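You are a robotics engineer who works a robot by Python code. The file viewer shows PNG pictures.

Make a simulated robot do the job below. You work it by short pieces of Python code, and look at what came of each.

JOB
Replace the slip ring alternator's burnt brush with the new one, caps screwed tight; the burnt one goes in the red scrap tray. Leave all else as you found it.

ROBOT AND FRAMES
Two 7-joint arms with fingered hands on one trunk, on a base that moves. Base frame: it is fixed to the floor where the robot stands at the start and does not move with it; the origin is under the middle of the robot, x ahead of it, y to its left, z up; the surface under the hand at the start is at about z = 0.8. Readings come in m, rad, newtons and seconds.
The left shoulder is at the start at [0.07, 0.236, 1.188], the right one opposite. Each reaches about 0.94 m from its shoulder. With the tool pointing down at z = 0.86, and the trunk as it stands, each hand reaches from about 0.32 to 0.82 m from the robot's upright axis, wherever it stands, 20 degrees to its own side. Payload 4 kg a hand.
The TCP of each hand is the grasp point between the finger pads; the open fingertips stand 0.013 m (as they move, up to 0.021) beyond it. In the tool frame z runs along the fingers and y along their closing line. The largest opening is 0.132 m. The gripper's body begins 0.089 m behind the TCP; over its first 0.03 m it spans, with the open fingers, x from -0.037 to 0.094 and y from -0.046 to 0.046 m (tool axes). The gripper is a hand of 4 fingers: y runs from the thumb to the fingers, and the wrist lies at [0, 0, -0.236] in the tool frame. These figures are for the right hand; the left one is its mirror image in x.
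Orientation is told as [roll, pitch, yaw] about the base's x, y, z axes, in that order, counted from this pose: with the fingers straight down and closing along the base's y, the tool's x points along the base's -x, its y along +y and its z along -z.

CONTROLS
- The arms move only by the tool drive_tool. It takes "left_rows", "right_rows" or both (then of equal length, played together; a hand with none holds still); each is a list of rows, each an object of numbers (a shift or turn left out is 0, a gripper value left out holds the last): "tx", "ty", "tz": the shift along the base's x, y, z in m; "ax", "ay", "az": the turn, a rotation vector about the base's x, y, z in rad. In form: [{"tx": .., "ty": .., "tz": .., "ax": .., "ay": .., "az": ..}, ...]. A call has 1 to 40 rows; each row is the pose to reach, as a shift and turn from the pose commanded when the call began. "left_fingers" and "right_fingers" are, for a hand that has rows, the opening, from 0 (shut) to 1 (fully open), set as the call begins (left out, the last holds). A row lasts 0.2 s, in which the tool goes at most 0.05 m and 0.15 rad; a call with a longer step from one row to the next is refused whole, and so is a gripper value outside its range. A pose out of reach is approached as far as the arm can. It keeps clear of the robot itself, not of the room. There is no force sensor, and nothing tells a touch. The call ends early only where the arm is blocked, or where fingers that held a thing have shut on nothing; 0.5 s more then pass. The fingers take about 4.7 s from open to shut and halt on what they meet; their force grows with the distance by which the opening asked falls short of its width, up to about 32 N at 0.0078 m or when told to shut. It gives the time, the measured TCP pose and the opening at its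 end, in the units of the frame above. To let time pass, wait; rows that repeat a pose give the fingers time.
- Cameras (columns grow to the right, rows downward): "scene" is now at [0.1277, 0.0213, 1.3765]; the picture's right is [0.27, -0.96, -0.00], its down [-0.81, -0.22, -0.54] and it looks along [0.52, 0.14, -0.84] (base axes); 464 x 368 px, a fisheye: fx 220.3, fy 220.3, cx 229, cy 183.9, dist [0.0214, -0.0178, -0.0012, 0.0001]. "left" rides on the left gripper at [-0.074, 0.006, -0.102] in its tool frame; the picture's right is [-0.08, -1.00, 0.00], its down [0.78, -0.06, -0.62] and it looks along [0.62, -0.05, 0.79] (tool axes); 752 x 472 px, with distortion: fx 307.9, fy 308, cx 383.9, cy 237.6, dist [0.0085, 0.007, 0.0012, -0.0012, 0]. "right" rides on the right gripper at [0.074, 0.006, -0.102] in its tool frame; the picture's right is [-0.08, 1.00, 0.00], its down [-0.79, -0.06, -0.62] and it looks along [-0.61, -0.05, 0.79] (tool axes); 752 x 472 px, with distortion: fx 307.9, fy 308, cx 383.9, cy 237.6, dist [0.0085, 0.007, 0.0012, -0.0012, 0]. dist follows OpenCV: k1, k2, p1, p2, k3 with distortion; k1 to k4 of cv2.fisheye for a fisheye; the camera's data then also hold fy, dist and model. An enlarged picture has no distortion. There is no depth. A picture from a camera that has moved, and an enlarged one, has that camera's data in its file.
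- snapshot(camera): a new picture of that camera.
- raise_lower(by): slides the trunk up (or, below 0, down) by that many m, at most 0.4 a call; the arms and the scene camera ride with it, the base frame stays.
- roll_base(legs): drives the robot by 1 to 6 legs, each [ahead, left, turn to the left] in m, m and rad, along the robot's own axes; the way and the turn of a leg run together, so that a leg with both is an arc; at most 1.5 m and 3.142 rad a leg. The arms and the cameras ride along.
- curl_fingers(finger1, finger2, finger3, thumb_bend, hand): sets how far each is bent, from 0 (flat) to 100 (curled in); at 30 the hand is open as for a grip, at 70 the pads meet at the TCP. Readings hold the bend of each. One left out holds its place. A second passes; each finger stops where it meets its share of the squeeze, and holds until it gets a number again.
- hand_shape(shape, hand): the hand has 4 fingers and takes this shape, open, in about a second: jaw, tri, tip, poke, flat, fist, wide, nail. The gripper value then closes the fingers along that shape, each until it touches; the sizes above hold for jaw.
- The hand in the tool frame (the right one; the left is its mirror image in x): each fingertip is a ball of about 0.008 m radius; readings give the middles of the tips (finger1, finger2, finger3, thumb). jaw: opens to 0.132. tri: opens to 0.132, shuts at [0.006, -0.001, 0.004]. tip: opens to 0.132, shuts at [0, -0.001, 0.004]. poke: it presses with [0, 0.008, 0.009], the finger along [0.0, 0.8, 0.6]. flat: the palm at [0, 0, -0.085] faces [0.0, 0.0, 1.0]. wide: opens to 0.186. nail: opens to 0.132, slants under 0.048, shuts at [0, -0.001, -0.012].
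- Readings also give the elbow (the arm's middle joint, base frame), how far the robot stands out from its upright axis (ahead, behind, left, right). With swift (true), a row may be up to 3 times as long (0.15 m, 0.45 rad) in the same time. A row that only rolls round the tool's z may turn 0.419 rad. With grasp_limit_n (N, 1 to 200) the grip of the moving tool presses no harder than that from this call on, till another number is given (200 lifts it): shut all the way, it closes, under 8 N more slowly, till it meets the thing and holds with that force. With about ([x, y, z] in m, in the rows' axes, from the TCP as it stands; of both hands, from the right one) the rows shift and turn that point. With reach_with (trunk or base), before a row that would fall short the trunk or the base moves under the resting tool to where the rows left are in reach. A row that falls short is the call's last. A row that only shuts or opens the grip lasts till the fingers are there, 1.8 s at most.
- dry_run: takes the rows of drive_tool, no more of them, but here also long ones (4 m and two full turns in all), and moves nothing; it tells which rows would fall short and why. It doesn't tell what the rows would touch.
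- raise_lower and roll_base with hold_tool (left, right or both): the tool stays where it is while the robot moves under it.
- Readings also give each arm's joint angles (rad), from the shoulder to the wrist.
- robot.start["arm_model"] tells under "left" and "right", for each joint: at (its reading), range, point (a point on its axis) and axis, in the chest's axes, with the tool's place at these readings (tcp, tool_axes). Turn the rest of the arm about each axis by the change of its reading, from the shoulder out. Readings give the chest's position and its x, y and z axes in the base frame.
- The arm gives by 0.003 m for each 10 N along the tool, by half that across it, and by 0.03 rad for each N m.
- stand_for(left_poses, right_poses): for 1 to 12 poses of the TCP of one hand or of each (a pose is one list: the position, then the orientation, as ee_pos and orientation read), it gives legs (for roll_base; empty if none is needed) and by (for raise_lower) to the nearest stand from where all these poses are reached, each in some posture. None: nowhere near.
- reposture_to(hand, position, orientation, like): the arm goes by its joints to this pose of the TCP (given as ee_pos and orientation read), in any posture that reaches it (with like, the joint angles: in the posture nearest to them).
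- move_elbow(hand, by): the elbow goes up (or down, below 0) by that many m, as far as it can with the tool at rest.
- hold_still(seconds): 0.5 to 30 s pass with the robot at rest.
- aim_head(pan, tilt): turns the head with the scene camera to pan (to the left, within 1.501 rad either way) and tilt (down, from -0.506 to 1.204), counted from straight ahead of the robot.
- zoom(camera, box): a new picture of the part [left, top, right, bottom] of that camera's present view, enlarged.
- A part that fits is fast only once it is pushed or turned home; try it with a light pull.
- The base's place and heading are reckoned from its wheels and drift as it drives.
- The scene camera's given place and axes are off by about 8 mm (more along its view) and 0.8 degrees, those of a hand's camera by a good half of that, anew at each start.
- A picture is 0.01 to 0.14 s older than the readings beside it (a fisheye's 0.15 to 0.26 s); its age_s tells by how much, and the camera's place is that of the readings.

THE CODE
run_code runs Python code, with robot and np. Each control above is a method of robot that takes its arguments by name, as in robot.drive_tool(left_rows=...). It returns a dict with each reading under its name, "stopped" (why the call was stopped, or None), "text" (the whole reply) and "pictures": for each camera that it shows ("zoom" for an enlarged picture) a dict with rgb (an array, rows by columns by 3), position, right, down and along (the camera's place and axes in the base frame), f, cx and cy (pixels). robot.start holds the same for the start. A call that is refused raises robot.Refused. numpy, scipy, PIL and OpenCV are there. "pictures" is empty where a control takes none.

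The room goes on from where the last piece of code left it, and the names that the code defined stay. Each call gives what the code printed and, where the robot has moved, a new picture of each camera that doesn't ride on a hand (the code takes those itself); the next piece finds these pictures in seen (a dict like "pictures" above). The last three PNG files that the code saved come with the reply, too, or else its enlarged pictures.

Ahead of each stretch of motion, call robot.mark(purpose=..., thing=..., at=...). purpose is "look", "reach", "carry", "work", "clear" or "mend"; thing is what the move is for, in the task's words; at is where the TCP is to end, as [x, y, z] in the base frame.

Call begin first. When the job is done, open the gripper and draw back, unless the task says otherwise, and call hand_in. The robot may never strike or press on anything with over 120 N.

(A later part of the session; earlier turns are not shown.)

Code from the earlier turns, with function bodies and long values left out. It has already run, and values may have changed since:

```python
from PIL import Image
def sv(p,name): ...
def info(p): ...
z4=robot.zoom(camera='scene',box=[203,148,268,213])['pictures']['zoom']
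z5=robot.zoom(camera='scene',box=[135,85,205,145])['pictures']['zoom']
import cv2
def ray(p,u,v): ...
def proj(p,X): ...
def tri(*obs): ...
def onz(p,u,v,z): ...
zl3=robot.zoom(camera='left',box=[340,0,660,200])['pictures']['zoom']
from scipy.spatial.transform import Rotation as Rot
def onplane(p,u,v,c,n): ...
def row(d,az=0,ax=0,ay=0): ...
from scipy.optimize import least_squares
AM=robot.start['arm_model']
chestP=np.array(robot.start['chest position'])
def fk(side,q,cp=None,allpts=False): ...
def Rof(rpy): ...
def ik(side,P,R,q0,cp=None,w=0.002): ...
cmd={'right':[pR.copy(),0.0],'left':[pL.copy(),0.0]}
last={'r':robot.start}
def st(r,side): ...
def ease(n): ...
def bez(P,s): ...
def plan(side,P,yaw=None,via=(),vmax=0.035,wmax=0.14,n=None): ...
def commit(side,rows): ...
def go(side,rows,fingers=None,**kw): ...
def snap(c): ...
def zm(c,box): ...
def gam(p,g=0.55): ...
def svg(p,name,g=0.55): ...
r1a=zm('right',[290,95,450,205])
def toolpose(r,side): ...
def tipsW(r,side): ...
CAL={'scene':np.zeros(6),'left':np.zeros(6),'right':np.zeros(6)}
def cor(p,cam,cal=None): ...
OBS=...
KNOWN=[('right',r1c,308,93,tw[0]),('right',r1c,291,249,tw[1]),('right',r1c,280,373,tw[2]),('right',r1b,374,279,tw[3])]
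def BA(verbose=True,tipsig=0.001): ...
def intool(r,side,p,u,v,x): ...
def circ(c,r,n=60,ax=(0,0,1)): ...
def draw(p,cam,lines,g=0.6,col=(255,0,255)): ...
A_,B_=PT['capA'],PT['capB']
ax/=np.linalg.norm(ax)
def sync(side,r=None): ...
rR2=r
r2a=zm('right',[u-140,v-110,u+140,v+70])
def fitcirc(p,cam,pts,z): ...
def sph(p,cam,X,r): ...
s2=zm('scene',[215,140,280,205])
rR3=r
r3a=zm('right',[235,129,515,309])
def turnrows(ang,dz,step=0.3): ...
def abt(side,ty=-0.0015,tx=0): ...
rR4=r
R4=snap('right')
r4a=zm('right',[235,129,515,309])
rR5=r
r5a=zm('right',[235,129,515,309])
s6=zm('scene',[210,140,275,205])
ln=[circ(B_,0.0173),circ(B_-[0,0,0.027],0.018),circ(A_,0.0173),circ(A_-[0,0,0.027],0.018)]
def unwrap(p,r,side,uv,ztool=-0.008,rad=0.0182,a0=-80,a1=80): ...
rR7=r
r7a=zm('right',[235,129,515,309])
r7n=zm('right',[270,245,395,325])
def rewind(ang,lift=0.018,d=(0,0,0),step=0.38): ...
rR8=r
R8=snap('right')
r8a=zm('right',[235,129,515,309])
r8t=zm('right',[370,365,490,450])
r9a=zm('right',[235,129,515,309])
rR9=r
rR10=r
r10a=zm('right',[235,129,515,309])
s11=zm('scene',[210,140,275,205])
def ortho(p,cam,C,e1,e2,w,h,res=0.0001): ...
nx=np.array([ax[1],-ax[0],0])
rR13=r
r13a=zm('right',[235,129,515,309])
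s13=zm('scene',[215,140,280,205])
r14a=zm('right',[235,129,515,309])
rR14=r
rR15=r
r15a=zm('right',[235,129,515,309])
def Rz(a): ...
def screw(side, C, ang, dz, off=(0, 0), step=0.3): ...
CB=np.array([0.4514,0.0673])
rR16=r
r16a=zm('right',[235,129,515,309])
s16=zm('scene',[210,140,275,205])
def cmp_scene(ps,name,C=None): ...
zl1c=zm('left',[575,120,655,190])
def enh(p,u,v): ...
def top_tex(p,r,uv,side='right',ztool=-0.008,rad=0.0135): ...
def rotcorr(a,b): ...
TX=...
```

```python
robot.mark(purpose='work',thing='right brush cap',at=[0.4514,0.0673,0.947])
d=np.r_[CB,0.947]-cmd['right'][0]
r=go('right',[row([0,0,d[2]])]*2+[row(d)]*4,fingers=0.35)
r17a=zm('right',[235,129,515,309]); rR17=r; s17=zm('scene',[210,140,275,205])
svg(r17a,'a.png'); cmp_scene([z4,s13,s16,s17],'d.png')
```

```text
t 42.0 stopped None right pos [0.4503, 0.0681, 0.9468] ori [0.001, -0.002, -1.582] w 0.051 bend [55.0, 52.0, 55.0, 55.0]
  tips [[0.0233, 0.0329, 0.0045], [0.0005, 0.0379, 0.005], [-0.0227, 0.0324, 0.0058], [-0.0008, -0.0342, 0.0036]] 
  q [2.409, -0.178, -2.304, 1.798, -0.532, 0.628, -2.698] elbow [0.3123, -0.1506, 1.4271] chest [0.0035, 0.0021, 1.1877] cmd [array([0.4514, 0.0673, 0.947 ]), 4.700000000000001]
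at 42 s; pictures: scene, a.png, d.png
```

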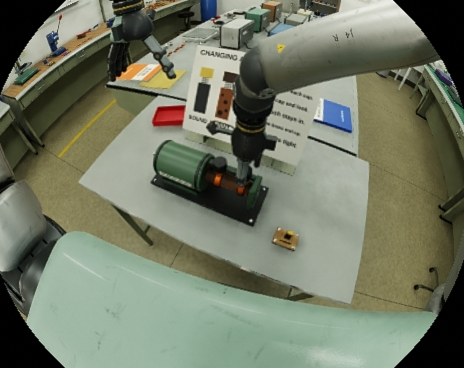

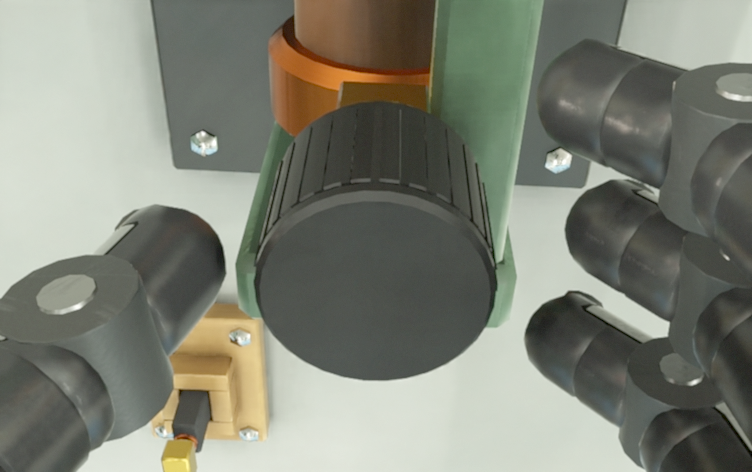

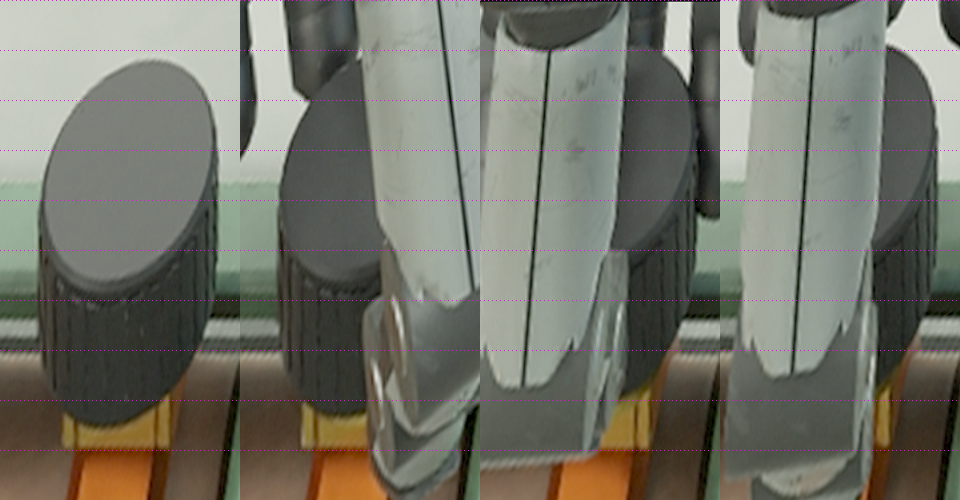

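```python
r17n=zm('right',[270,235,395,325])
r=go('right',rewind(-1.15-4.7)); rR18=r
r18a=zm('right',[235,129,515,309])
r=go('right',[row([0,0,0])]*7,fingers=0.0)
r19a=zm('right',[235,129,515,309]); rR19=r
r=go('right',turnrows(3.93,0.005,0.3)); rR20=r
r20a=zm('right',[235,129,515,309]); Image.fromarray(np.vstack([gam(r19a),gam(r20a)])).save('a.png')
s20=zm('scene',[210,140,275,205]); cmp_scene([z4,s17,s20],'d.png')
zl1d=zm('left',[575,120,655,190]); Image.fromarray(draw(zl1d,'left',ln[:2])).save('e.png')
```

```text
t 46.1 stopped None right pos [0.4499, 0.0685, 0.9472] ori [-0.004, -0.002, -1.153] w 0.0467 bend [56.0, 56.0, 56.0, 56.0]
  tips [[0.0231, 0.0315, 0.005], [-0.0002, 0.0314, 0.0049], [-0.0227, 0.0324, 0.0058], [-0.0002, -0.0337, 0.0028]] 
  q [1.997, 0.009, -1.827, 1.7, -1.265, 0.391, 2.848] elbow [0.3917, -0.2074, 1.3232] chest [0.0035, 0.0016, 1.1878] cmd [array([0.4514, 0.0673, 0.947 ]), -1.1499999999999986]
t 49.9 stopped None right pos [0.4494, 0.0684, 0.9468] ori [-0.006, -0.002, -1.152] w 0.0201 bend [73.0, 60.0, 70.0, 61.0]
  tips [[0.0225, 0.0012, 0.0028], [-0.0004, 0.0245, 0.0043], [-0.0234, 0.0083, 0.0053], [0.0, -0.0217, 0.0035]] 
  q [1.997, 0.007, -1.829, 1.702, -1.265, 0.389, 2.848] elbow [0.3917, -0.2074, 1.3232] chest [0.0035, 0.0018, 1.1868] cmd [array([0.4514, 0.0673, 0.947 ]), -1.1499999999999986]
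t 53.8 stopped None right pos [0.4525, 0.07, 0.9487] ori [0.004, 0.001, 2.779] w 0.019 bend [73.0, 60.0, 70.0, 61.0]
  tips [[0.0229, 0.0022, 0.0037], [-0.0004, 0.0245, 0.0043], [-0.0232, 0.0064, 0.0051], [0.0, -0.0217, 0.0035]] 
  q [2.354, -0.136, -2.229, 1.785, -0.663, 0.609, -0.834] elbow [0.3247, -0.1635, 1.4148] chest [0.0063, 0.0021, 1.1868] cmd [array([0.4514, 0.0673, 0.952 ]), 2.7800000000000016]
at 54 s; pictures: scene, a.png, d.png, e.png
```

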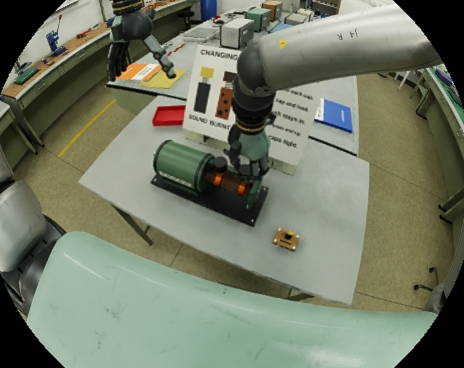

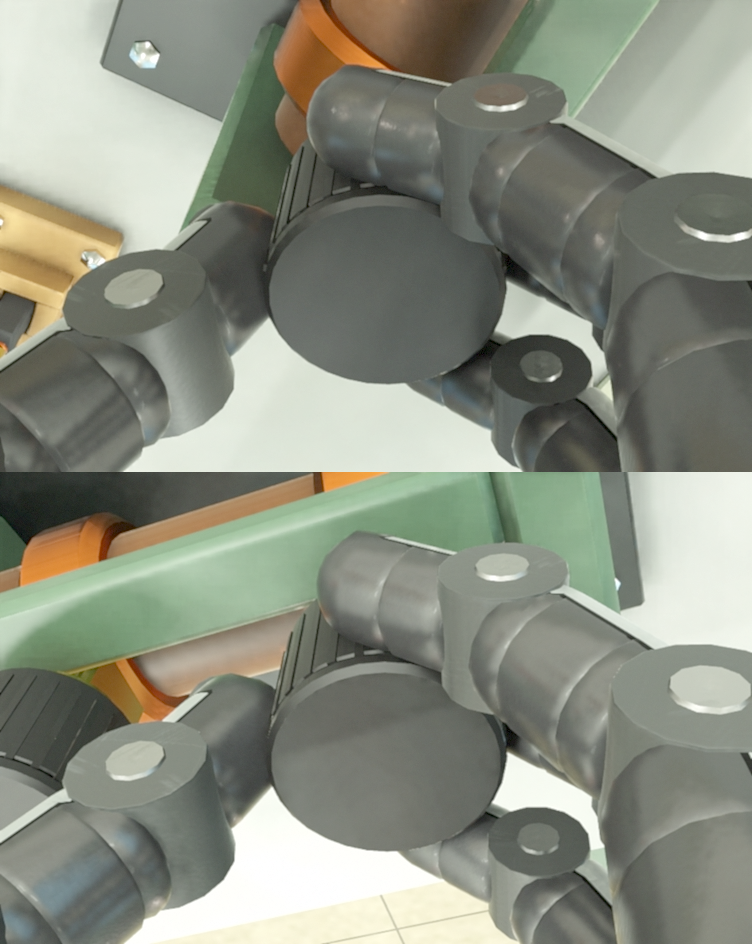

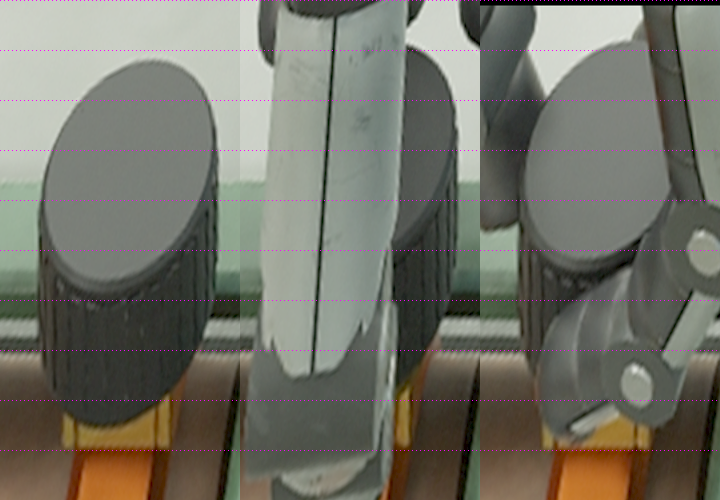

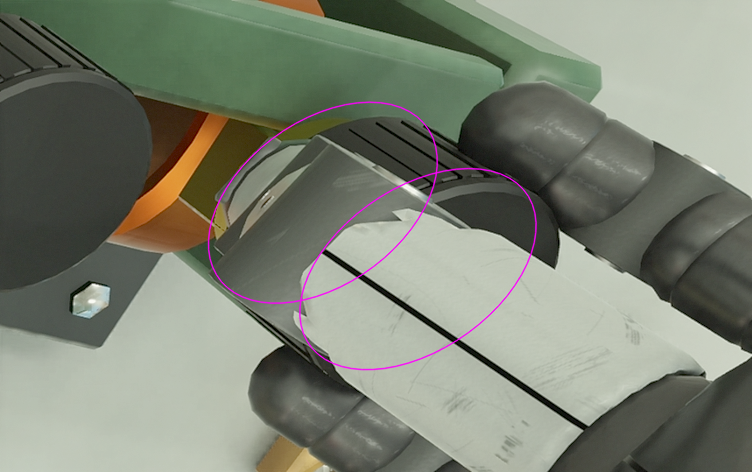

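```python
r=go('right',screw('right',CB,1.92,0.002,(0,0.001),0.28)); rR21=r
r21a=zm('right',[235,129,515,309]); Image.fromarray(np.vstack([gam(r16a),gam(r21a)])).save('a.png')
s21=zm('scene',[210,140,275,205]); cmp_scene([z4,s17,s20,s21],'d.png')
```

```text
t 56.2 stopped None right pos [0.4499, 0.0701, 0.955] ori [-0.004, -0.005, -1.582] w 0.0191 bend [72.0, 60.0, 70.0, 62.0]
  tips [[0.0227, 0.0028, 0.0047], [-0.0004, 0.0245, 0.0043], [-0.0225, 0.0081, 0.0049], [0.0, -0.0217, 0.0035]] 
  q [2.409, -0.162, -2.278, 1.794, -0.571, 0.642, -2.716] elbow [0.3069, -0.158, 1.4263] chest [0.0037, 0.0023, 1.1883] cmd [array([0.4504, 0.0673, 0.954 ]), 4.700000000000001]
at 56 s; pictures: scene, a.png, d.png
```

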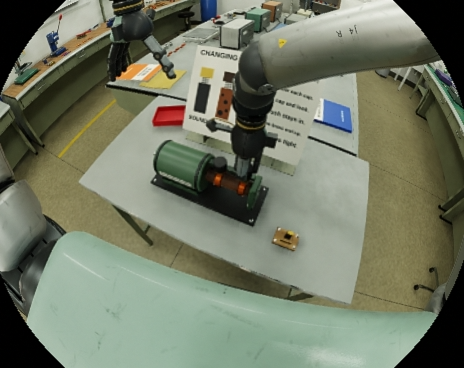

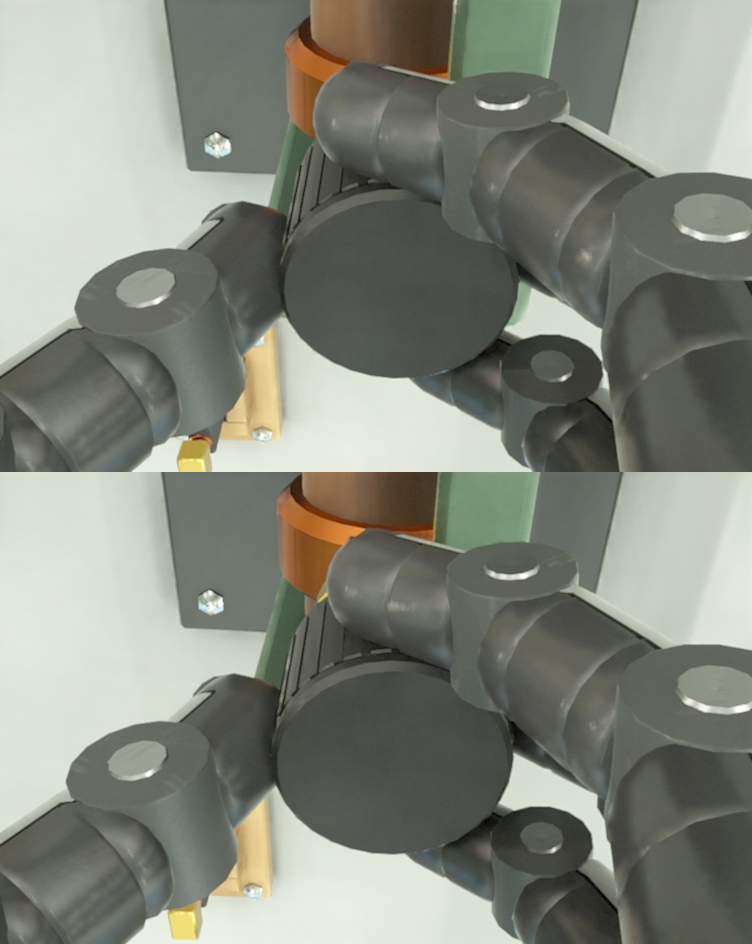

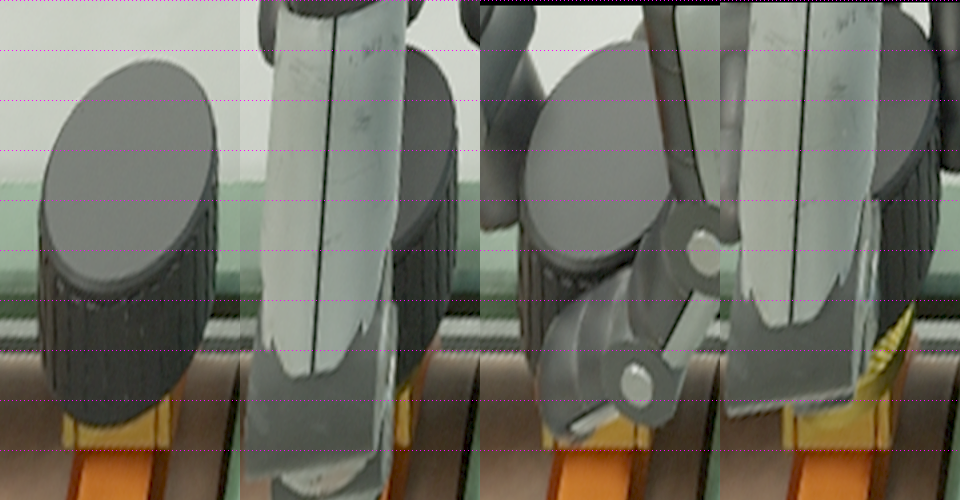

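```python
seatB=[cmd['right'][0].copy(),cmd['right'][1]]
robot.mark(purpose='carry',thing='right brush cap',at=[0.4504,0.0673,1.014])
r=go('right',plan('right',cmd['right'][0]+[0,0,0.06],vmax=0.014)); rR22=r
r22a=zm('right',[235,60,515,309]); svg(r22a,'a.png')
s22=zm('scene',[225,150,265,195]); svg(s22,'b.png',0.8)
l22=zm('left',[575,120,655,190]); svg(l22,'c.png',0.8)
```

```text
t 57.9 stopped None right pos [0.447, 0.0678, 1.0145] ori [-0.001, -0.003, -1.583] w 0.0193 bend [72.0, 59.0, 70.0, 62.0]
  tips [[0.0227, 0.0028, 0.0047], [-0.0002, 0.0255, 0.0057], [-0.0225, 0.0081, 0.0049], [0.0, -0.0217, 0.0035]] 
  q [2.515, -0.119, -2.234, 1.78, -0.599, 0.771, -2.733] elbow [0.2896, -0.1687, 1.4525] chest [0.0034, 0.0022, 1.1883] cmd [array([0.4504, 0.0673, 1.014 ]), 4.700000000000001]
at 58 s; pictures: scene, a.png, b.png, c.png
```

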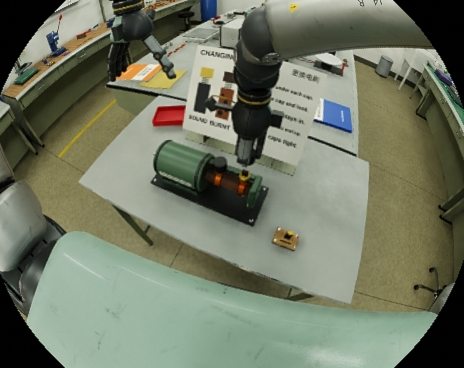

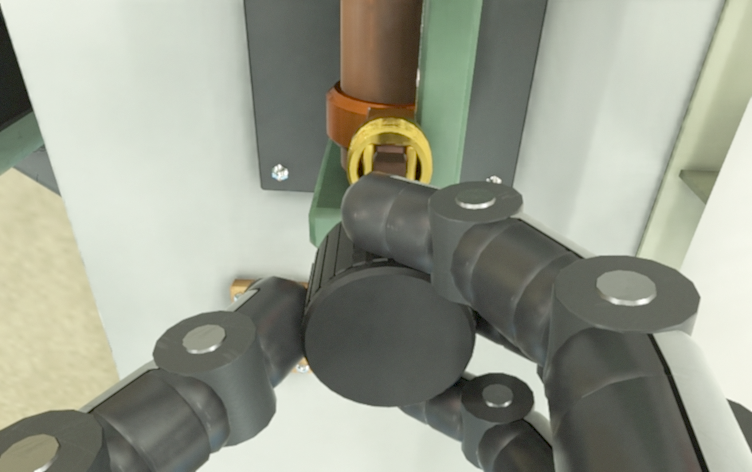

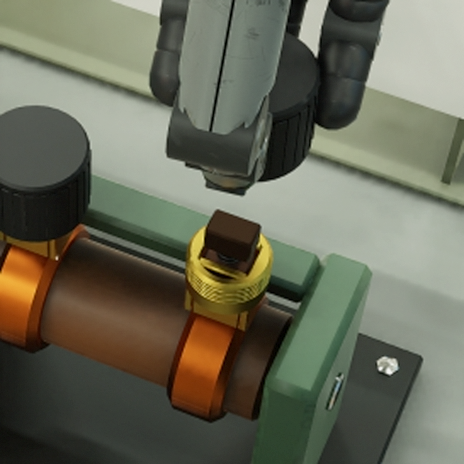

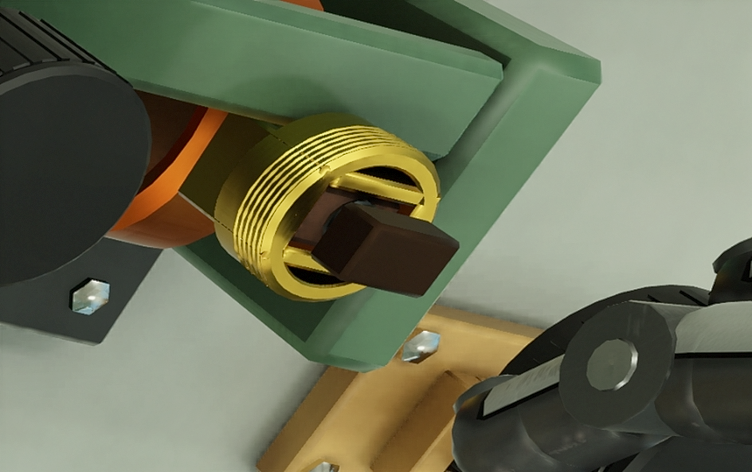

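```python
s22b=zm('scene',[232,165,256,189]); l22b=zm('left',[595,132,630,160]); r22b=zm('right',[350,105,410,165])
sv(s22b,'a.png'); svg(l22b,'b.png',0.6); svg(r17n,'c.png',0.8)
print(s22b['f'],l22b['f'],l22['f'],r22b['f'])
```

```text
1730.9 4918.9 2080.0 2423.4
at 58 s; pictures: a.png, b.png, c.png
```

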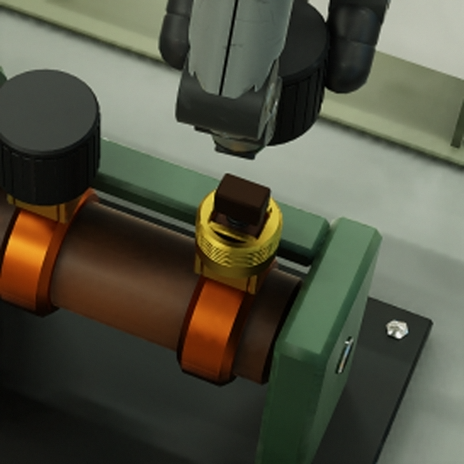

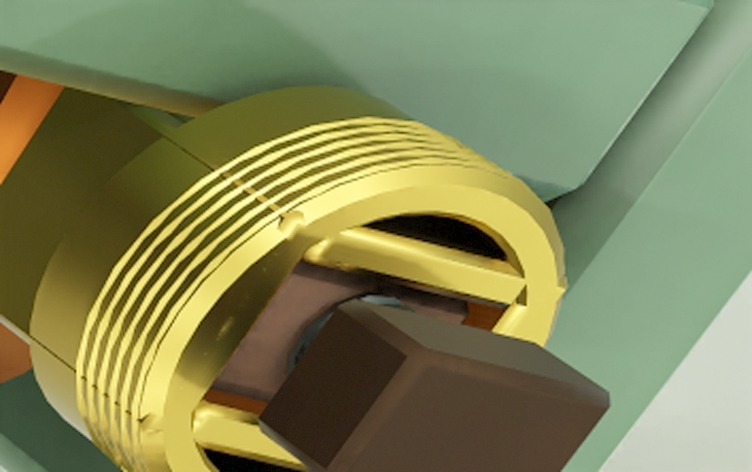

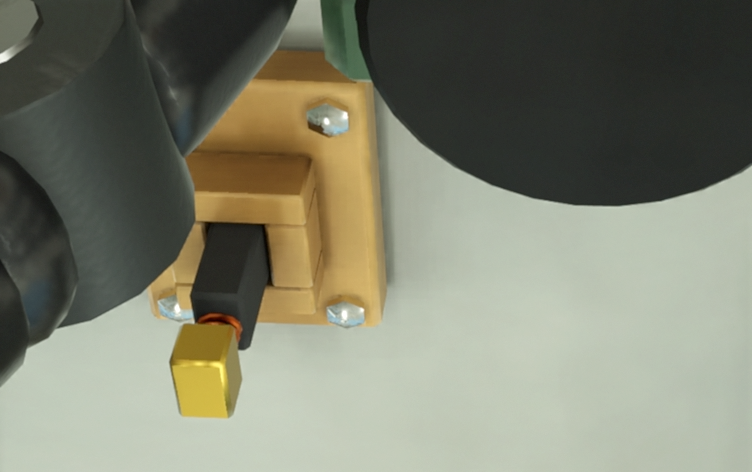

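```python
def crop(p,box,k=4,g=0.6,im=None,grid=20):
    im=gam(p,g) if im is None else im
    x0,y0,x1,y1=box; c=cv2.resize(im[y0:y1,x0:x1],None,fx=k,fy=k,interpolation=cv2.INTER_CUBIC)
    for x in range((x0//grid+1)*grid,x1,grid):
        X=int((x-x0+0.5)*k); cv2.line(c,(X,0),(X,8),(0,0,255),1); cv2.putText(c,str(x),(X-12,20),0,0.4,(0,0,255),1)
        for y in range((y0//grid+1)*grid,y1,grid): cv2.circle(c,(X,int((y-y0+0.5)*k)),1,(0,200,255),-1)
    for y in range((y0//grid+1)*grid,y1,grid):
        Y=int((y-y0+0.5)*k); cv2.line(c,(0,Y),(8,Y),(0,0,255),1); cv2.putText(c,str(y),(10,Y+4),0,0.4,(0,0,255),1)
    return c
Image.fromarray(crop(s22,[160,190,310,340],5,0.5)).save('a1.png')
Image.fromarray(crop(l22,[200,100,480,320],3,0.5)).save('b1.png')
Image.fromarray(crop(r22b,[200,50,560,400],2,0.6,grid=40)).save('c1.png')
```

```text
at 58 s; pictures: a1.png, b1.png, c1.png
```

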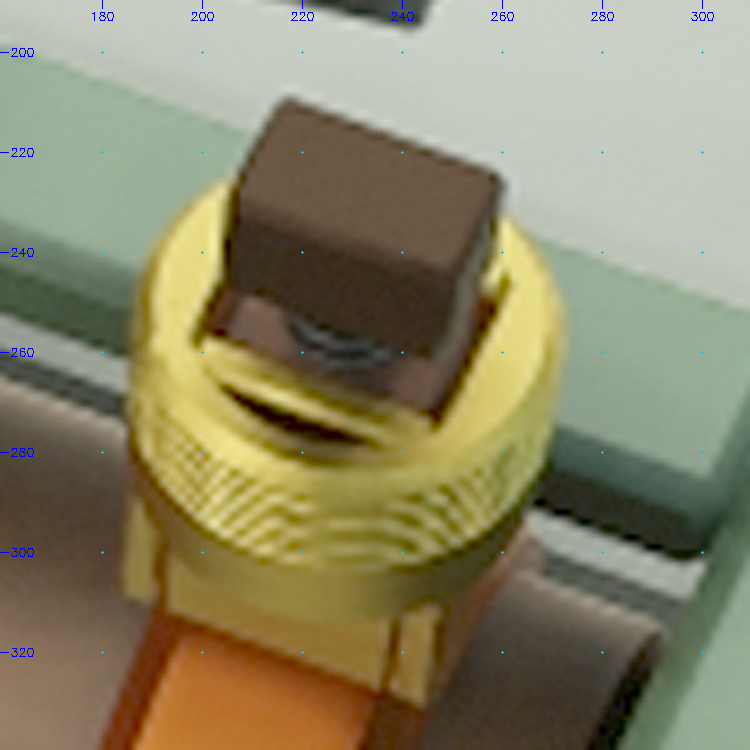

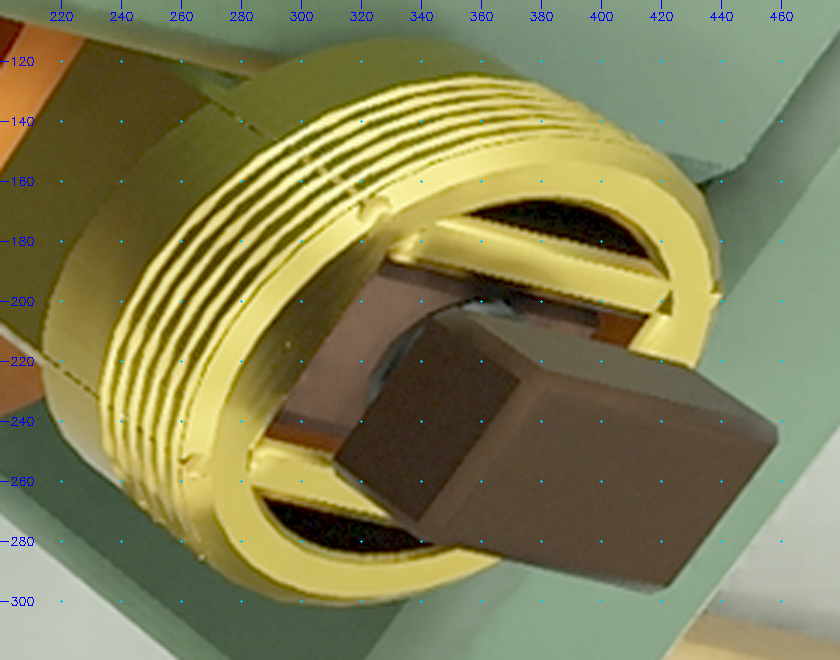

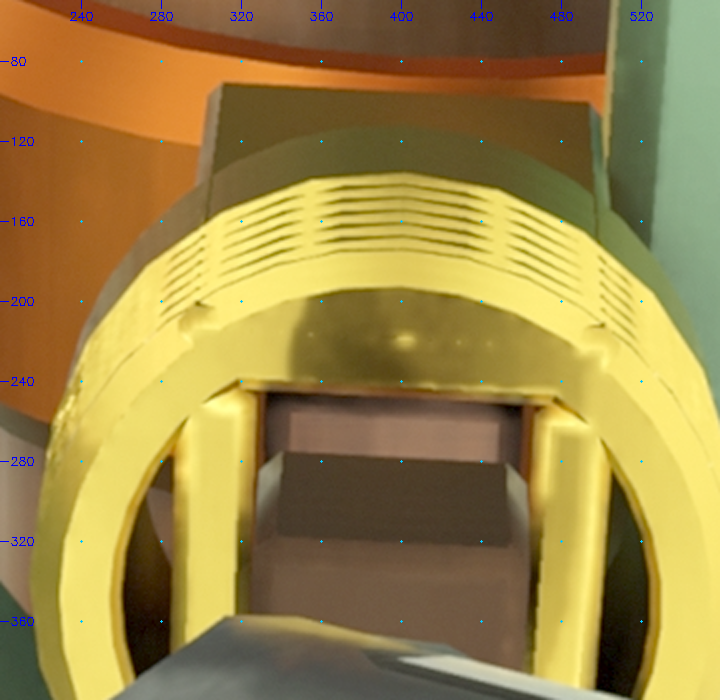

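```python
OBS['burnt']=[('scene',s22,233.3,227),('left',l22,400,261)]
OBS['sFR']+=[('scene',s22,388,365),('right',r17a,558,160),('right',R8,272,111.5),('scene',s2,350,353)]
OBS['sNR']+=[('left',l22,90,296),('right',r17a,204,143),('right',r7a,235,168),('right',r2a,138,66),('right',r22a,279.5,172.5),('right',r13a,143,58)]
OBS['capB']+=[('right',r2a,367,280)]
OBS['capB'][2]=('right',r1a,461.5,273)
OBS['hFL']+=[('left',l22,421,346),('right',r7n,452,112),('right',r17n,328,120)]
OBS['hNL']+=[('right',r7n,249,127)]
OBS['hFR']+=[('right',r7n,503,323),('right',r17n,345,314)]
OBS['newtop']+=[('right',r7n,350,427),('right',r17n,202,390)]
OBS['sFL']=[('left',zl3,92,41),('right',R4,700,211)]
OBS['trayNL']=[('scene',z5,139,285),('right',r8t,538,307)]
OBS['trayFL']=[('scene',z5,168,193),('right',r8t,336,419)]
OBS['trayNLb']=[('scene',z5,151,319),('right',r8t,521,206)]
OBS['signBL']=[('scene',z5,331,335),('right',r8t,296,172)]
OBS['signBR']+=[('right',R8,48,124),('right',R4,152,246)]
OBS['baseNR']+=[('right',R8,112,102),('right',R4,189,211)]
OBS['tabNL']+=[('right',R8,710,372)]
def BA2(verbose=True,tipsig=0.0008):
    names=list(OBS); cams=['scene','left','right']; poses=[]
    X0=np.array([tri(*[(cor(p,c),u,v) for c,p,u,v in OBS[n]])[0] for n in names])
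    ci=[];O=[];A=[];D=[];I=[];XK=[];S=[];PI=[];N=[]
    def add(c,p,u,v,i,Xk,n):
        a=np.array([p['right'],p['down'],p['along']]).T; o,d=ray(p,u,v); key=(c,)+tuple(np.round(p['position'],5))
        if key not in poses: poses.append(key)
        dist=np.linalg.norm((X0[i] if i>=0 else Xk)-o)
        ci.append(cams.index(c));O.append(o);A.append(a);D.append(np.linalg.solve(a,d));I.append(i);XK.append(Xk);PI.append(poses.index(key));N.append(n)
        S.append(np.sqrt(0.0003**2+(dist*0.0005)**2+(dist*1.0/p['f'])**2) if i>=0 else tipsig)
    for i,n in enumerate(names):
        for c,p,u,v in OBS[n]: add(c,p,u,v,i,np.zeros(3),n)
    for c,p,u,v,X in KNOWN: add(c,p,u,v,-1,X,'known')
    ci,O,A,D,I,XK,S,PI=map(np.array,(ci,O,A,D,I,XK,S,PI)); nn=len(names); npz=len(poses)
    sig=np.array([[.006,.006,.01,.01,.01,.01],[.003,.003,.005,.006,.006,.006],[.003,.003,.005,.006,.006,.006]]); ps=np.array([.0008]*3+[.0015]*3)
    def f(x,rep=False):
        E=x[:18].reshape(3,6); X=x[18:18+3*nn].reshape(-1,3); Q=x[18+3*nn:].reshape(-1,6)
        e=E[ci]+Q[PI]*(I>=0)[:,None]
        oo=O+np.einsum('nij,nj->ni',A,e[:,:3]); d=np.einsum('nij,nj->ni',A,Rot.from_rotvec(e[:,3:]).apply(D)); d/=np.linalg.norm(d,axis=1)[:,None]
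        w=np.where((I>=0)[:,None],X[I],XK)-oo; r=(w-d*(d*w).sum(1)[:,None])
        if rep:
            for k in range(len(r)):
                if np.linalg.norm(r[k])/S[k]>1.8: print('  res',N[k],cams[ci[k]],np.round(r[k]*1000,1),round(S[k]*1000,1))
        return np.r_[(r/S[:,None]).ravel(),(E/sig).ravel(),(Q/ps).ravel()]
    s=least_squares(f,np.r_[np.concatenate([CAL[c] for c in cams]),X0.ravel(),np.zeros(6*npz)],loss='soft_l1',f_scale=2,x_scale=0.001)
    if verbose: f(s.x,True)
    sd=np.sqrt(np.diag(np.linalg.inv(s.jac.T@s.jac)))
    for i,c in enumerate(cams):
        CAL[c]=s.x[6*i:6*i+6]; print(c,CAL[c],sd[6*i:6*i+6])
    P={n:s.x[18+3*i:21+3*i] for i,n in enumerate(names)}
    if verbose:
        for i,n in enumerate(names): print(n,P[n],sd[18+3*i:21+3*i])
    global PQ; PQ={k:s.x[18+3*nn+6*i:24+3*nn+6*i] for i,k in enumerate(poses)}
    return P
PT=BA2()
def corq(p,cam):
    key=(cam,)+tuple(np.round(p['position'],5)); return cor(p,cam,{cam:CAL[cam]+PQ.get(key,0)})
for nm,p,cam,z,pts in [('burnt L',l22,'left',PT['burnt'][2],[(379,224),(460,244),(421,298),(340,279)]),('burnt S',s22,'scene',PT['burnt'][2],[(217,208.5),(261,224.5),(250,245),(205.5,230)])]:
    W=np.array([onz(corq(p,cam),u,v,z) for u,v in pts]); print(nm,np.linalg.norm(W-np.roll(W,-1,0),axis=1),np.arctan2(-(W[0]-W[1]+W[3]-W[2])[0],(W[0]-W[1]+W[3]-W[2])[1]))
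h=PT['hFL']-PT['hFR']+PT['hNL']-PT['hNR']; print('holder yaw',np.arctan2(-h[0],h[1]),'centre',(PT['hFL']+PT['hFR']+PT['hNL']+PT['hNR'])/4)
h=PT['sFL']-PT['sFR']+PT['sNL']-PT['sNR']; print('plate yaw',np.arctan2(-h[0],h[1]))
```

```text
res baseNR scene [1.8 1.6 1.2] 1.4
  res sFL right [112.  -18.1   1.6] 1.4
  res known right [-1.4 -0.2  0.5] 0.8
scene [-0.0014 -0.0008 -0.0144  0.012   0.0038 -0.013 ] [0.0028 0.0032 0.003  0.0048 0.0042 0.0036]
left [ 0.0008  0.0006  0.005  -0.0039  0.0049 -0.0031] [0.0018 0.002  0.0024 0.0038 0.0033 0.0036]
right [ 0.0035 -0.0005 -0.0012  0.0029 -0.0034 -0.001 ] [0.0007 0.0005 0.0011 0.0024 0.003  0.003 ]
capA [0.4592 0.1371 0.9511] [0.0008 0.0009 0.0016]
capB [0.4496 0.0683 0.9512] [0.0006 0.0008 0.0014]
newtop [ 0.3576 -0.0844  0.8599] [0.001  0.0012 0.0015]
sFR [0.5001 0.0077 0.8155] [0.0006 0.0007 0.0016]
sNR [0.385  0.0241 0.8153] [0.0008 0.0009 0.0018]
hFR [ 0.3713 -0.1143  0.8163] [0.001  0.0014 0.0018]
hNL [ 0.3437 -0.054   0.8162] [0.001  0.0011 0.0017]
hNR [ 0.3355 -0.1085  0.8169] [0.0011 0.0014 0.0018]
hFL [ 0.3793 -0.0591  0.8163] [0.0009 0.0011 0.0017]
sNL [0.4318 0.3544 0.8178] [0.0014 0.0019 0.0027]
signBR [ 0.5836 -0.0764  0.8601] [0.0014 0.001  0.002 ]
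burntTR [0.7321 0.1617 1.0591] [0.0038 0.0024 0.0028]
burntTL [0.7378 0.2078 1.0561] [0.0038 0.0026 0.0027]
burntBR [0.6549 0.1727 0.9254] [0.0023 0.0021 0.003 ]
baseNL [0.6433 0.3353 0.8065] [0.0027 0.003  0.0038]
baseNR [ 0.5869 -0.0771  0.8032] [0.0016 0.0011 0.0025]
tabNR [ 0.2092 -0.3099  0.8053] [0.0032 0.0052 0.0054]
tabNL [0.3459 0.6704 0.8015] [0.0028 0.0056 0.0041]
tabFR [ 0.758  -0.3946  0.7968] [0.0045 0.0053 0.0055]
burnt [0.4493 0.0682 0.9478] [0.0008 0.0009 0.0015]
sFL [0.5445 0.3387 0.8154] [0.0019 0.0018 0.0035]
trayNL [0.6806 0.499  0.8317] [0.0036 0.0046 0.0033]
trayFL [0.7784 0.5271 0.8308] [0.005  0.0055 0.0037]
trayNLb [0.6803 0.499  0.8031] [0.0037 0.0047 0.0036]
signBL [0.6426 0.3382 0.8603] [0.0028 0.0029 0.0027]
burnt L [0.0151 0.0095 0.0152 0.0096] -0.1412080855974033
burnt S [0.0152 0.009  0.015  0.0095] -0.13258045650017478
holder yaw -0.14641931008691295 centre [ 0.3575 -0.084   0.8165]
plate yaw -0.13710207150406495
at 58 s; pictures: none, as the robot has not moved
```

```python
del OBS['sFL']; OBS['sNL']+=[('right',R4,700,211)]
PT=BA2(False); print({k:PT[k] for k in ['burnt','newtop','capB','capA','trayNL','trayFL','trayNLb','signBL','sNL']})
h=PT['sNL']-PT['sNR']; print('plate yaw',np.arctan2(-h[0],h[1]))
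qL=np.array(last['r']['left_joint angles']); lo,hi=np.array(AM['left']['range']).T
YW=-0.146+np.pi/2
targets={'Bhover':([0.4493,0.0682,1.0],Rof([0,0,YW])),'B':([0.4493,0.0682,0.947],Rof([0,0,YW])),'new':([0.3576,-0.0844,0.859],Rof([0,0,YW])),'newhi':([0.3576,-0.0844,0.95],Rof([0,0,YW])),'tray':([0.735,0.46,0.85],Rof([0,0,YW])),'traylean':([0.735,0.46,0.85],Rot.from_rotvec([0,-0.5,0]).as_matrix()@Rof([0,0,YW]))}
for dz in [0,0.1,0.2]:
    print('dz',dz)
    for n,(P,R) in targets.items():
        a=ik('left',np.array(P),R,qL,chestP+[0,0,dz],w=0.001); b=ik('left',np.array(P),R,np.array([2.1,0.3,-2.0,1.9,-1.0,0.5,0]),chestP+[0,0,dz],w=0.001)
        print('  ',n,np.round(a[0],2),round(a[1],4),'|',np.round(b[0],2),round(b[1],4))
q1=ik('left',np.array(targets['Bhover'][0]),targets['Bhover'][1],np.array([2.0,0.4,-1.8,1.9,-1.3,0.5,0]))[0]
for s in np.linspace(0,1,9):
    P,R,pts=fk('left',qL+(q1-qL)*s,allpts=True); print(round(s,2),P,R[:,2],pts[3])
```

```text
scene [-0.0009 -0.0006 -0.0156  0.0118  0.0033 -0.0121] [0.0028 0.0031 0.0029 0.0047 0.0041 0.0035]
left [-0.0003  0.0001  0.0024 -0.0031  0.0029  0.0002] [0.0018 0.002  0.0024 0.0037 0.0032 0.0035]
right [ 0.0037 -0.0006 -0.0015  0.003  -0.0043 -0.0005] [0.0007 0.0005 0.0011 0.0024 0.0029 0.003 ]
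{'burnt': array([0.4495, 0.0679, 0.9474]), 'newtop': array([ 0.3572, -0.0849,  0.8593]), 'capB': array([0.4498, 0.068 , 0.9506]), 'capA': array([0.4598, 0.1371, 0.9502]), 'trayNL': array([0.6818, 0.5002, 0.8308]), 'trayFL': array([0.78  , 0.5283, 0.8299]), 'trayNLb': array([0.6815, 0.5002, 0.802 ]), 'signBL': array([0.6433, 0.3386, 0.8598]), 'sNL': array([0.4327, 0.3563, 0.8148])}
plate yaw -0.14326926144211075
dz 0
   Bhover [-1.15  2.57  1.48  2.08 -1.42  0.36 -0.18] 0.0394 | [ 2.27  0.35 -2.02  2.   -1.12  0.52 -0.09] 0.0
   B [-1.15  2.57  1.32  2.12 -1.27  0.27 -0.16] 0.0426 | [ 2.18  0.33 -2.07  2.02 -1.07  0.4  -0.07] 0.0
   new [-1.15  2.57  1.15  2.36 -0.87  0.07  0.05] 0.1608 | [ 1.97 -0.12 -1.97  1.92 -1.02  0.22  0.31] 0.0
   newhi [-1.15  2.57  1.41  2.35 -1.05  0.24  0.14] 0.1411 | [ 2.15 -0.05 -1.84  1.96 -1.07  0.42  0.32] 0.0
   tray [-1.15  2.57  0.39  1.08 -0.65  0.65 -1.03] 0.0718 | [ 1.62  0.34 -2.57  0.35 -1.04  0.89 -1.43] 0.0305
   traylean [-1.15  2.48  0.35  1.24 -0.31  0.25 -0.91] 0.0 | [ 1.92  0.75 -2.57  1.22 -0.48  0.21 -1.07] 0.0
dz 0.1
   Bhover [-1.15  2.57  1.18  2.14 -1.13  0.19 -0.17] 0.0506 | [ 2.09  0.3  -2.12  2.01 -1.02  0.29 -0.07] 0.0
   B [-1.15  2.57  1.01  2.15 -0.98  0.1  -0.2 ] 0.0652 | [ 1.99  0.27 -2.18  1.98 -0.97  0.19 -0.08] 0.0
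   new [-1.15  2.57  0.88  2.36 -0.66 -0.07 -0.09] 0.1981 | [ 1.76 -0.19 -2.13  1.81 -0.95  0.05  0.24] 0.0
   newhi [-1.15  2.57  1.13  2.36 -0.85  0.06  0.04] 0.1635 | [ 1.95 -0.13 -1.99  1.92 -1.01  0.21  0.31] 0.0
   tray [-1.15  2.57  0.22  1.25 -0.38  0.5  -0.85] 0.1127 | [ 1.43  0.33 -2.57  0.28 -0.83  0.86 -1.29] 0.0365
   traylean [-1.15  2.57  0.08  1.39 -0.03  0.09 -0.73] 0.0609 | [ 1.67  0.68 -2.57  1.06 -0.31  0.18 -1.03] 0.0
dz 0.2
   Bhover [-1.15  2.57  0.88  2.15 -0.84  0.04 -0.24] 0.0829 | [ 1.89  0.24 -2.23  1.93 -0.93  0.11 -0.1 ] 0.0
   B [-1.15  2.57  0.73  2.15 -0.69 -0.02 -0.3 ] 0.1082 | [ 1.78  0.21 -2.29  1.85 -0.87  0.03 -0.14] 0.0
   new [-1.15  2.57  0.67  2.34 -0.48 -0.14 -0.23] 0.2505 | [ 1.53 -0.25 -2.27  1.61 -0.88 -0.06  0.13] 0.0
   newhi [-1.15  2.57  0.86  2.35 -0.64 -0.07 -0.11] 0.2022 | [ 1.74 -0.2  -2.14  1.79 -0.95  0.04  0.23] 0.0
   tray [-1.15  2.57  0.12  1.39 -0.23  0.35 -0.77] 0.1747 | [ 1.26  0.31 -2.57  0.22 -0.6   0.8  -1.13] 0.0557
   traylean [-1.15  2.57  0.03  1.5   0.01 -0.02 -0.72] 0.1416 | [ 1.37  0.55 -2.57  0.74 -0.14  0.25 -0.95] 0.0
0.0 [0.4964 0.3308 1.1681] [-0.0001  0.0006 -1.    ] [0.2098 0.4122 1.4543]
0.12 [0.4536 0.448  1.1712] [ 0.1327 -0.1326 -0.9823] [0.12   0.4914 1.4196]
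0.25 [0.4215 0.4916 1.1165] [ 0.217  -0.323  -0.9212] [0.0671 0.5489 1.3409]
0.38 [0.4278 0.4556 1.0475] [ 0.2268 -0.5275 -0.8188] [0.0696 0.5792 1.2474]
0.5 [0.4576 0.3576 1.0058] [ 0.1385 -0.6817 -0.7185] [0.1255 0.5797 1.1741]
0.62 [0.4765 0.2333 1.0001] [-0.0209 -0.723  -0.6905] [0.2132 0.5512 1.1477]
0.75 [0.4673 0.1241 1.0076] [-0.1593 -0.614  -0.7731] [0.3002 0.4978 1.1776]
0.88 [0.447  0.0639 1.0051] [-0.1673 -0.3578 -0.9187] [0.3556 0.4254 1.2534]
1.0 [0.4493 0.0682 1.    ] [-0. -0. -1.] [0.3607 0.3412 1.3499]
at 58 s; pictures: none, as the robot has not moved
```

```python
Hov=np.array([0.4495,0.08,1.07])
q1,e=ik('left',Hov,Rof([0,0,YW]),np.array([2.3,0.4,-1.9,1.9,-1.25,0.6,0])); print(q1,e)
box=np.array([[x,y,z] for x in(-.04,.04) for y in(-.06,.111) for z in(-.138,.013)])
for s in np.linspace(0,1,9):
    P,R=fk('left',qL+(q1-qL)*s); W=P+box@R.T; print(round(s,2),P,W[:,2].min().round(3),W[:,0].max().round(3))
park=np.array([0.47,-0.31,1.03])
rows=plan('right',park,vmax=0.042)
print(len(rows),robot.dry_run(right_rows=rows)['text'])
robot.mark(purpose='reach',thing='burnt brush',at=[0.4495,0.068,0.947])
r=robot.hand_shape(shape='tip',hand='left'); st(r,'left')
robot.mark(purpose='carry',thing='right brush cap',at=park.tolist())
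r=robot.drive_tool(right_rows=rows,left_rows=[row([0,0,0])]*len(rows),left_fingers=0.22); commit('right',rows); st(r,'right'); st(r,'left')
rP=r; L1=snap('left'); sv(L1,'a.png'); RP=snap('right'); sv(RP,'b.png')
```

```text
[ 2.35    0.3947 -1.9201  1.9449 -1.2805  0.653  -0.1977] 4.671271640333529e-06
0.0 [0.4964 0.3308 1.1681] 1.155 0.536
0.12 [0.4521 0.4455 1.181 ] 1.143 0.518
0.25 [0.4222 0.4849 1.135 ] 1.07 0.495
0.38 [0.434  0.4439 1.0781] 0.998 0.506
0.5 [0.4666 0.3424 1.0527] 0.976 0.538
0.62 [0.4817 0.2178 1.0611] 0.998 0.555
0.75 [0.466  0.1131 1.0742] 1.029 0.559
0.88 [0.444  0.0625 1.0712] 1.04 0.536
1.0 [0.4495 0.08   1.07  ] 1.057 0.515
13 right hand would fall short: row 7, 8, 9, 10, 11, 12, 13 (row 7: joint 3, 7 at its end (1 is at the shoulder); short by 0.02 m and 0.0 rad; another posture of the arm reaches the last pose; with reach_with the robot looks for a place from which the rows are in reach)
right fingertips at the last pose, as now bent (base frame): [[0.472, -0.285, 1.025], [0.494, -0.308, 1.025], [0.476, -0.331, 1.025], [0.446, -0.308, 1.027]]
t 58.8 stopped None left pos [0.4994, 0.3331, 1.1658] ori [-0.001, 0.002, -0.002] w 0.1322 bend [2.0, 30.0, 2.0, 25.0]
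  tips [[-0.0237, 0.1014, -0.0118], [-0.0005, 0.0738, 0.0046], [0.023, 0.1024, -0.0114], [-0.0002, -0.0755, 0.003]] 
  q [-0.396, 2.557, 0.611, 1.648, -1.442, 0.871, -2.494] elbow [0.2119, 0.4112, 1.4549] chest [0.0035, 0.0022, 1.1883] cmd [array([0.4995, 0.3311, 1.1669]), 0.0]
t 61.5 stopped None right pos [0.4598, -0.1163, 1.0217] ori [-0.002, -0.003, -1.584] w 0.0198 bend [72.0, 60.0, 70.0, 62.0]
  tips [[0.0227, 0.0028, 0.0047], [0.0001, 0.0248, 0.0052], [-0.0225, 0.0081, 0.004], [0.0, -0.0217, 0.0035]] 
  q [2.684, 0.192, -2.559, 2.07, -0.531, 0.698, -3.011] elbow [0.2436, -0.2857, 1.4875] chest [0.0035, 0.0015, 1.1873] cmd [array([ 0.47, -0.31,  1.03]), 4.700000000000001]
t 61.5 stopped None left pos [0.4988, 0.3313, 1.1671] ori [-0.001, 0.002, -0.002] w 0.0297 bend [3.0, 62.0, 3.0, 61.0]
  tips [[-0.0233, 0.0991, -0.0092], [0.0007, 0.0204, 0.0053], [0.0221, 0.0995, -0.0096], [0.0009, -0.0259, 0.0039]] 
  q [-0.393, 2.555, 0.613, 1.651, -1.443, 0.873, -2.492] elbow [0.2087, 0.4141, 1.4539] chest [0.0035, 0.0015, 1.1873] cmd [array([0.4995, 0.3311, 1.1669]), 0.0]
at 61 s; pictures: scene, a.png, b.png
```

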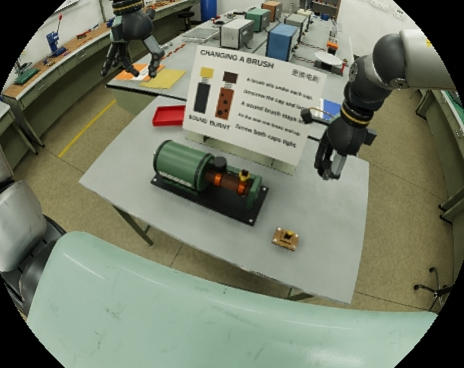

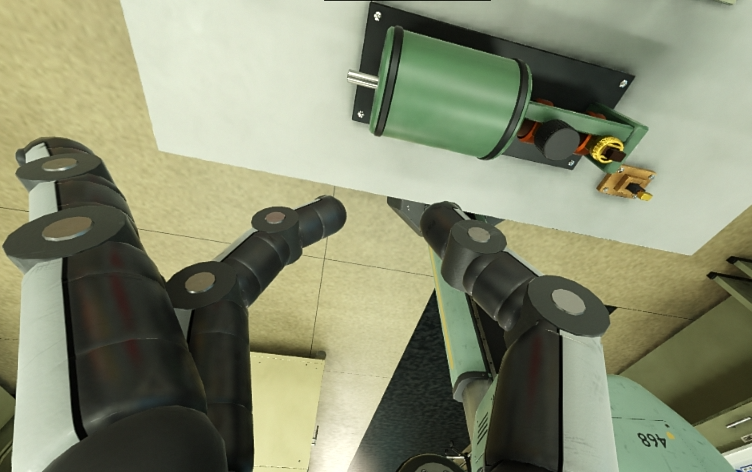

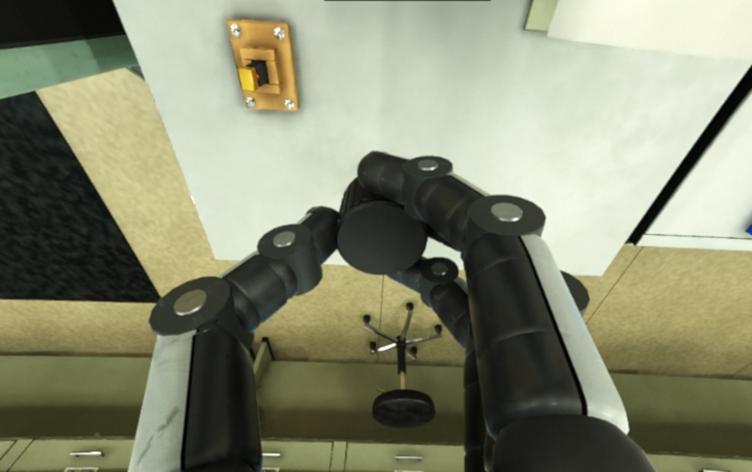

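```python
print(rP['text'])
rPn=zm('right',[190,10,340,120]); svg(rPn,'a.png',0.7)
l1t=zm('left',[280,160,500,290]); 
Image.fromarray(draw(l1t,'left',[sph(l1t,'left',tipsW(rP,'left')[i],0.008) for i in (1,3)])).save('b.png')
sync('right',rP)
for pk,yw in [([0.49,-0.31,1.02],3.8),([0.52,-0.30,1.0],3.8)]:
    rows=plan('right',np.array(pk),yw,vmax=0.042); print(len(rows),robot.dry_run(right_rows=rows)['text'])
print(robot.dry_run(right_rows=[row([0,0,0])])['text'])
```

```text
time: 61.5
left_ee_pos: [0.4988, 0.3313, 1.1671]
left_orientation: [-0.001, 0.002, -0.002]
left_gripper_width: 0.0297
left_shape: tip
left_bend: [3.0, 62.0, 3.0, 61.0]
left_fingertips: [[-0.0233, 0.0991, -0.0092], [0.0007, 0.0204, 0.0053], [0.0221, 0.0995, -0.0096], [0.0009, -0.0259, 0.0039]]
left_joint angles: [-0.393, 2.555, 0.613, 1.651, -1.443, 0.873, -2.492]
left_elbow: [0.2087, 0.4141, 1.4539]
right_ee_pos: [0.4598, -0.1163, 1.0217]
right_orientation: [-0.002, -0.003, -1.584]
right_gripper_width: 0.0198
right_shape: jaw
right_bend: [72.0, 60.0, 70.0, 62.0]
right_fingertips: [[0.0227, 0.0028, 0.0047], [0.0001, 0.0248, 0.0052], [-0.0225, 0.0081, 0.004], [0.0, -0.0217, 0.0035]]
right_joint angles: [2.684, 0.192, -2.559, 2.07, -0.531, 0.698, -3.011]
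right_elbow: [0.2436, -0.2857, 1.4875]
right hand out of reach, approached as far as the arm can: row 7 (row 7: joint 3, 7 at its end (1 is at the shoulder); short by 0.02 m and 0.0 rad)
left joints allow a turn about the tool's z of: [0.524, -5.411]
right joints allow a turn about the tool's z of: [6.109, 0.0]
trunk travel left (down, up): [-0.667, 0.273]
robot x, y, heading: [-0.0009, -0.0031, 0.001]
stands out: [0.599, 0.288, 0.498, 0.355]
chest position: [0.0035, 0.0015, 1.1873]
chest axes: [[1.0, 0.0, -0.003], [0.0, 1.0, -0.0007], [0.003, 0.0007, 1.0]]
head pan, tilt: [0.269, 0.993]
10 every row is in reach
right fingertips at the last pose, as now bent (base frame): [[0.508, -0.301, 1.016], [0.503, -0.332, 1.016], [0.474, -0.333, 1.017], [0.474, -0.295, 1.018]]
10 every row is in reach
right fingertips at the last pose, as now bent (base frame): [[0.538, -0.291, 0.996], [0.533, -0.322, 0.996], [0.504, -0.323, 0.997], [0.504, -0.285, 0.998]]
every row is in reach
right fingertips at the last pose, as now bent (base frame): [[0.461, -0.096, 1.017], [0.482, -0.119, 1.017], [0.465, -0.142, 1.018], [0.435, -0.118, 1.019]]
at 61 s; pictures: scene, a.png, b.png
```

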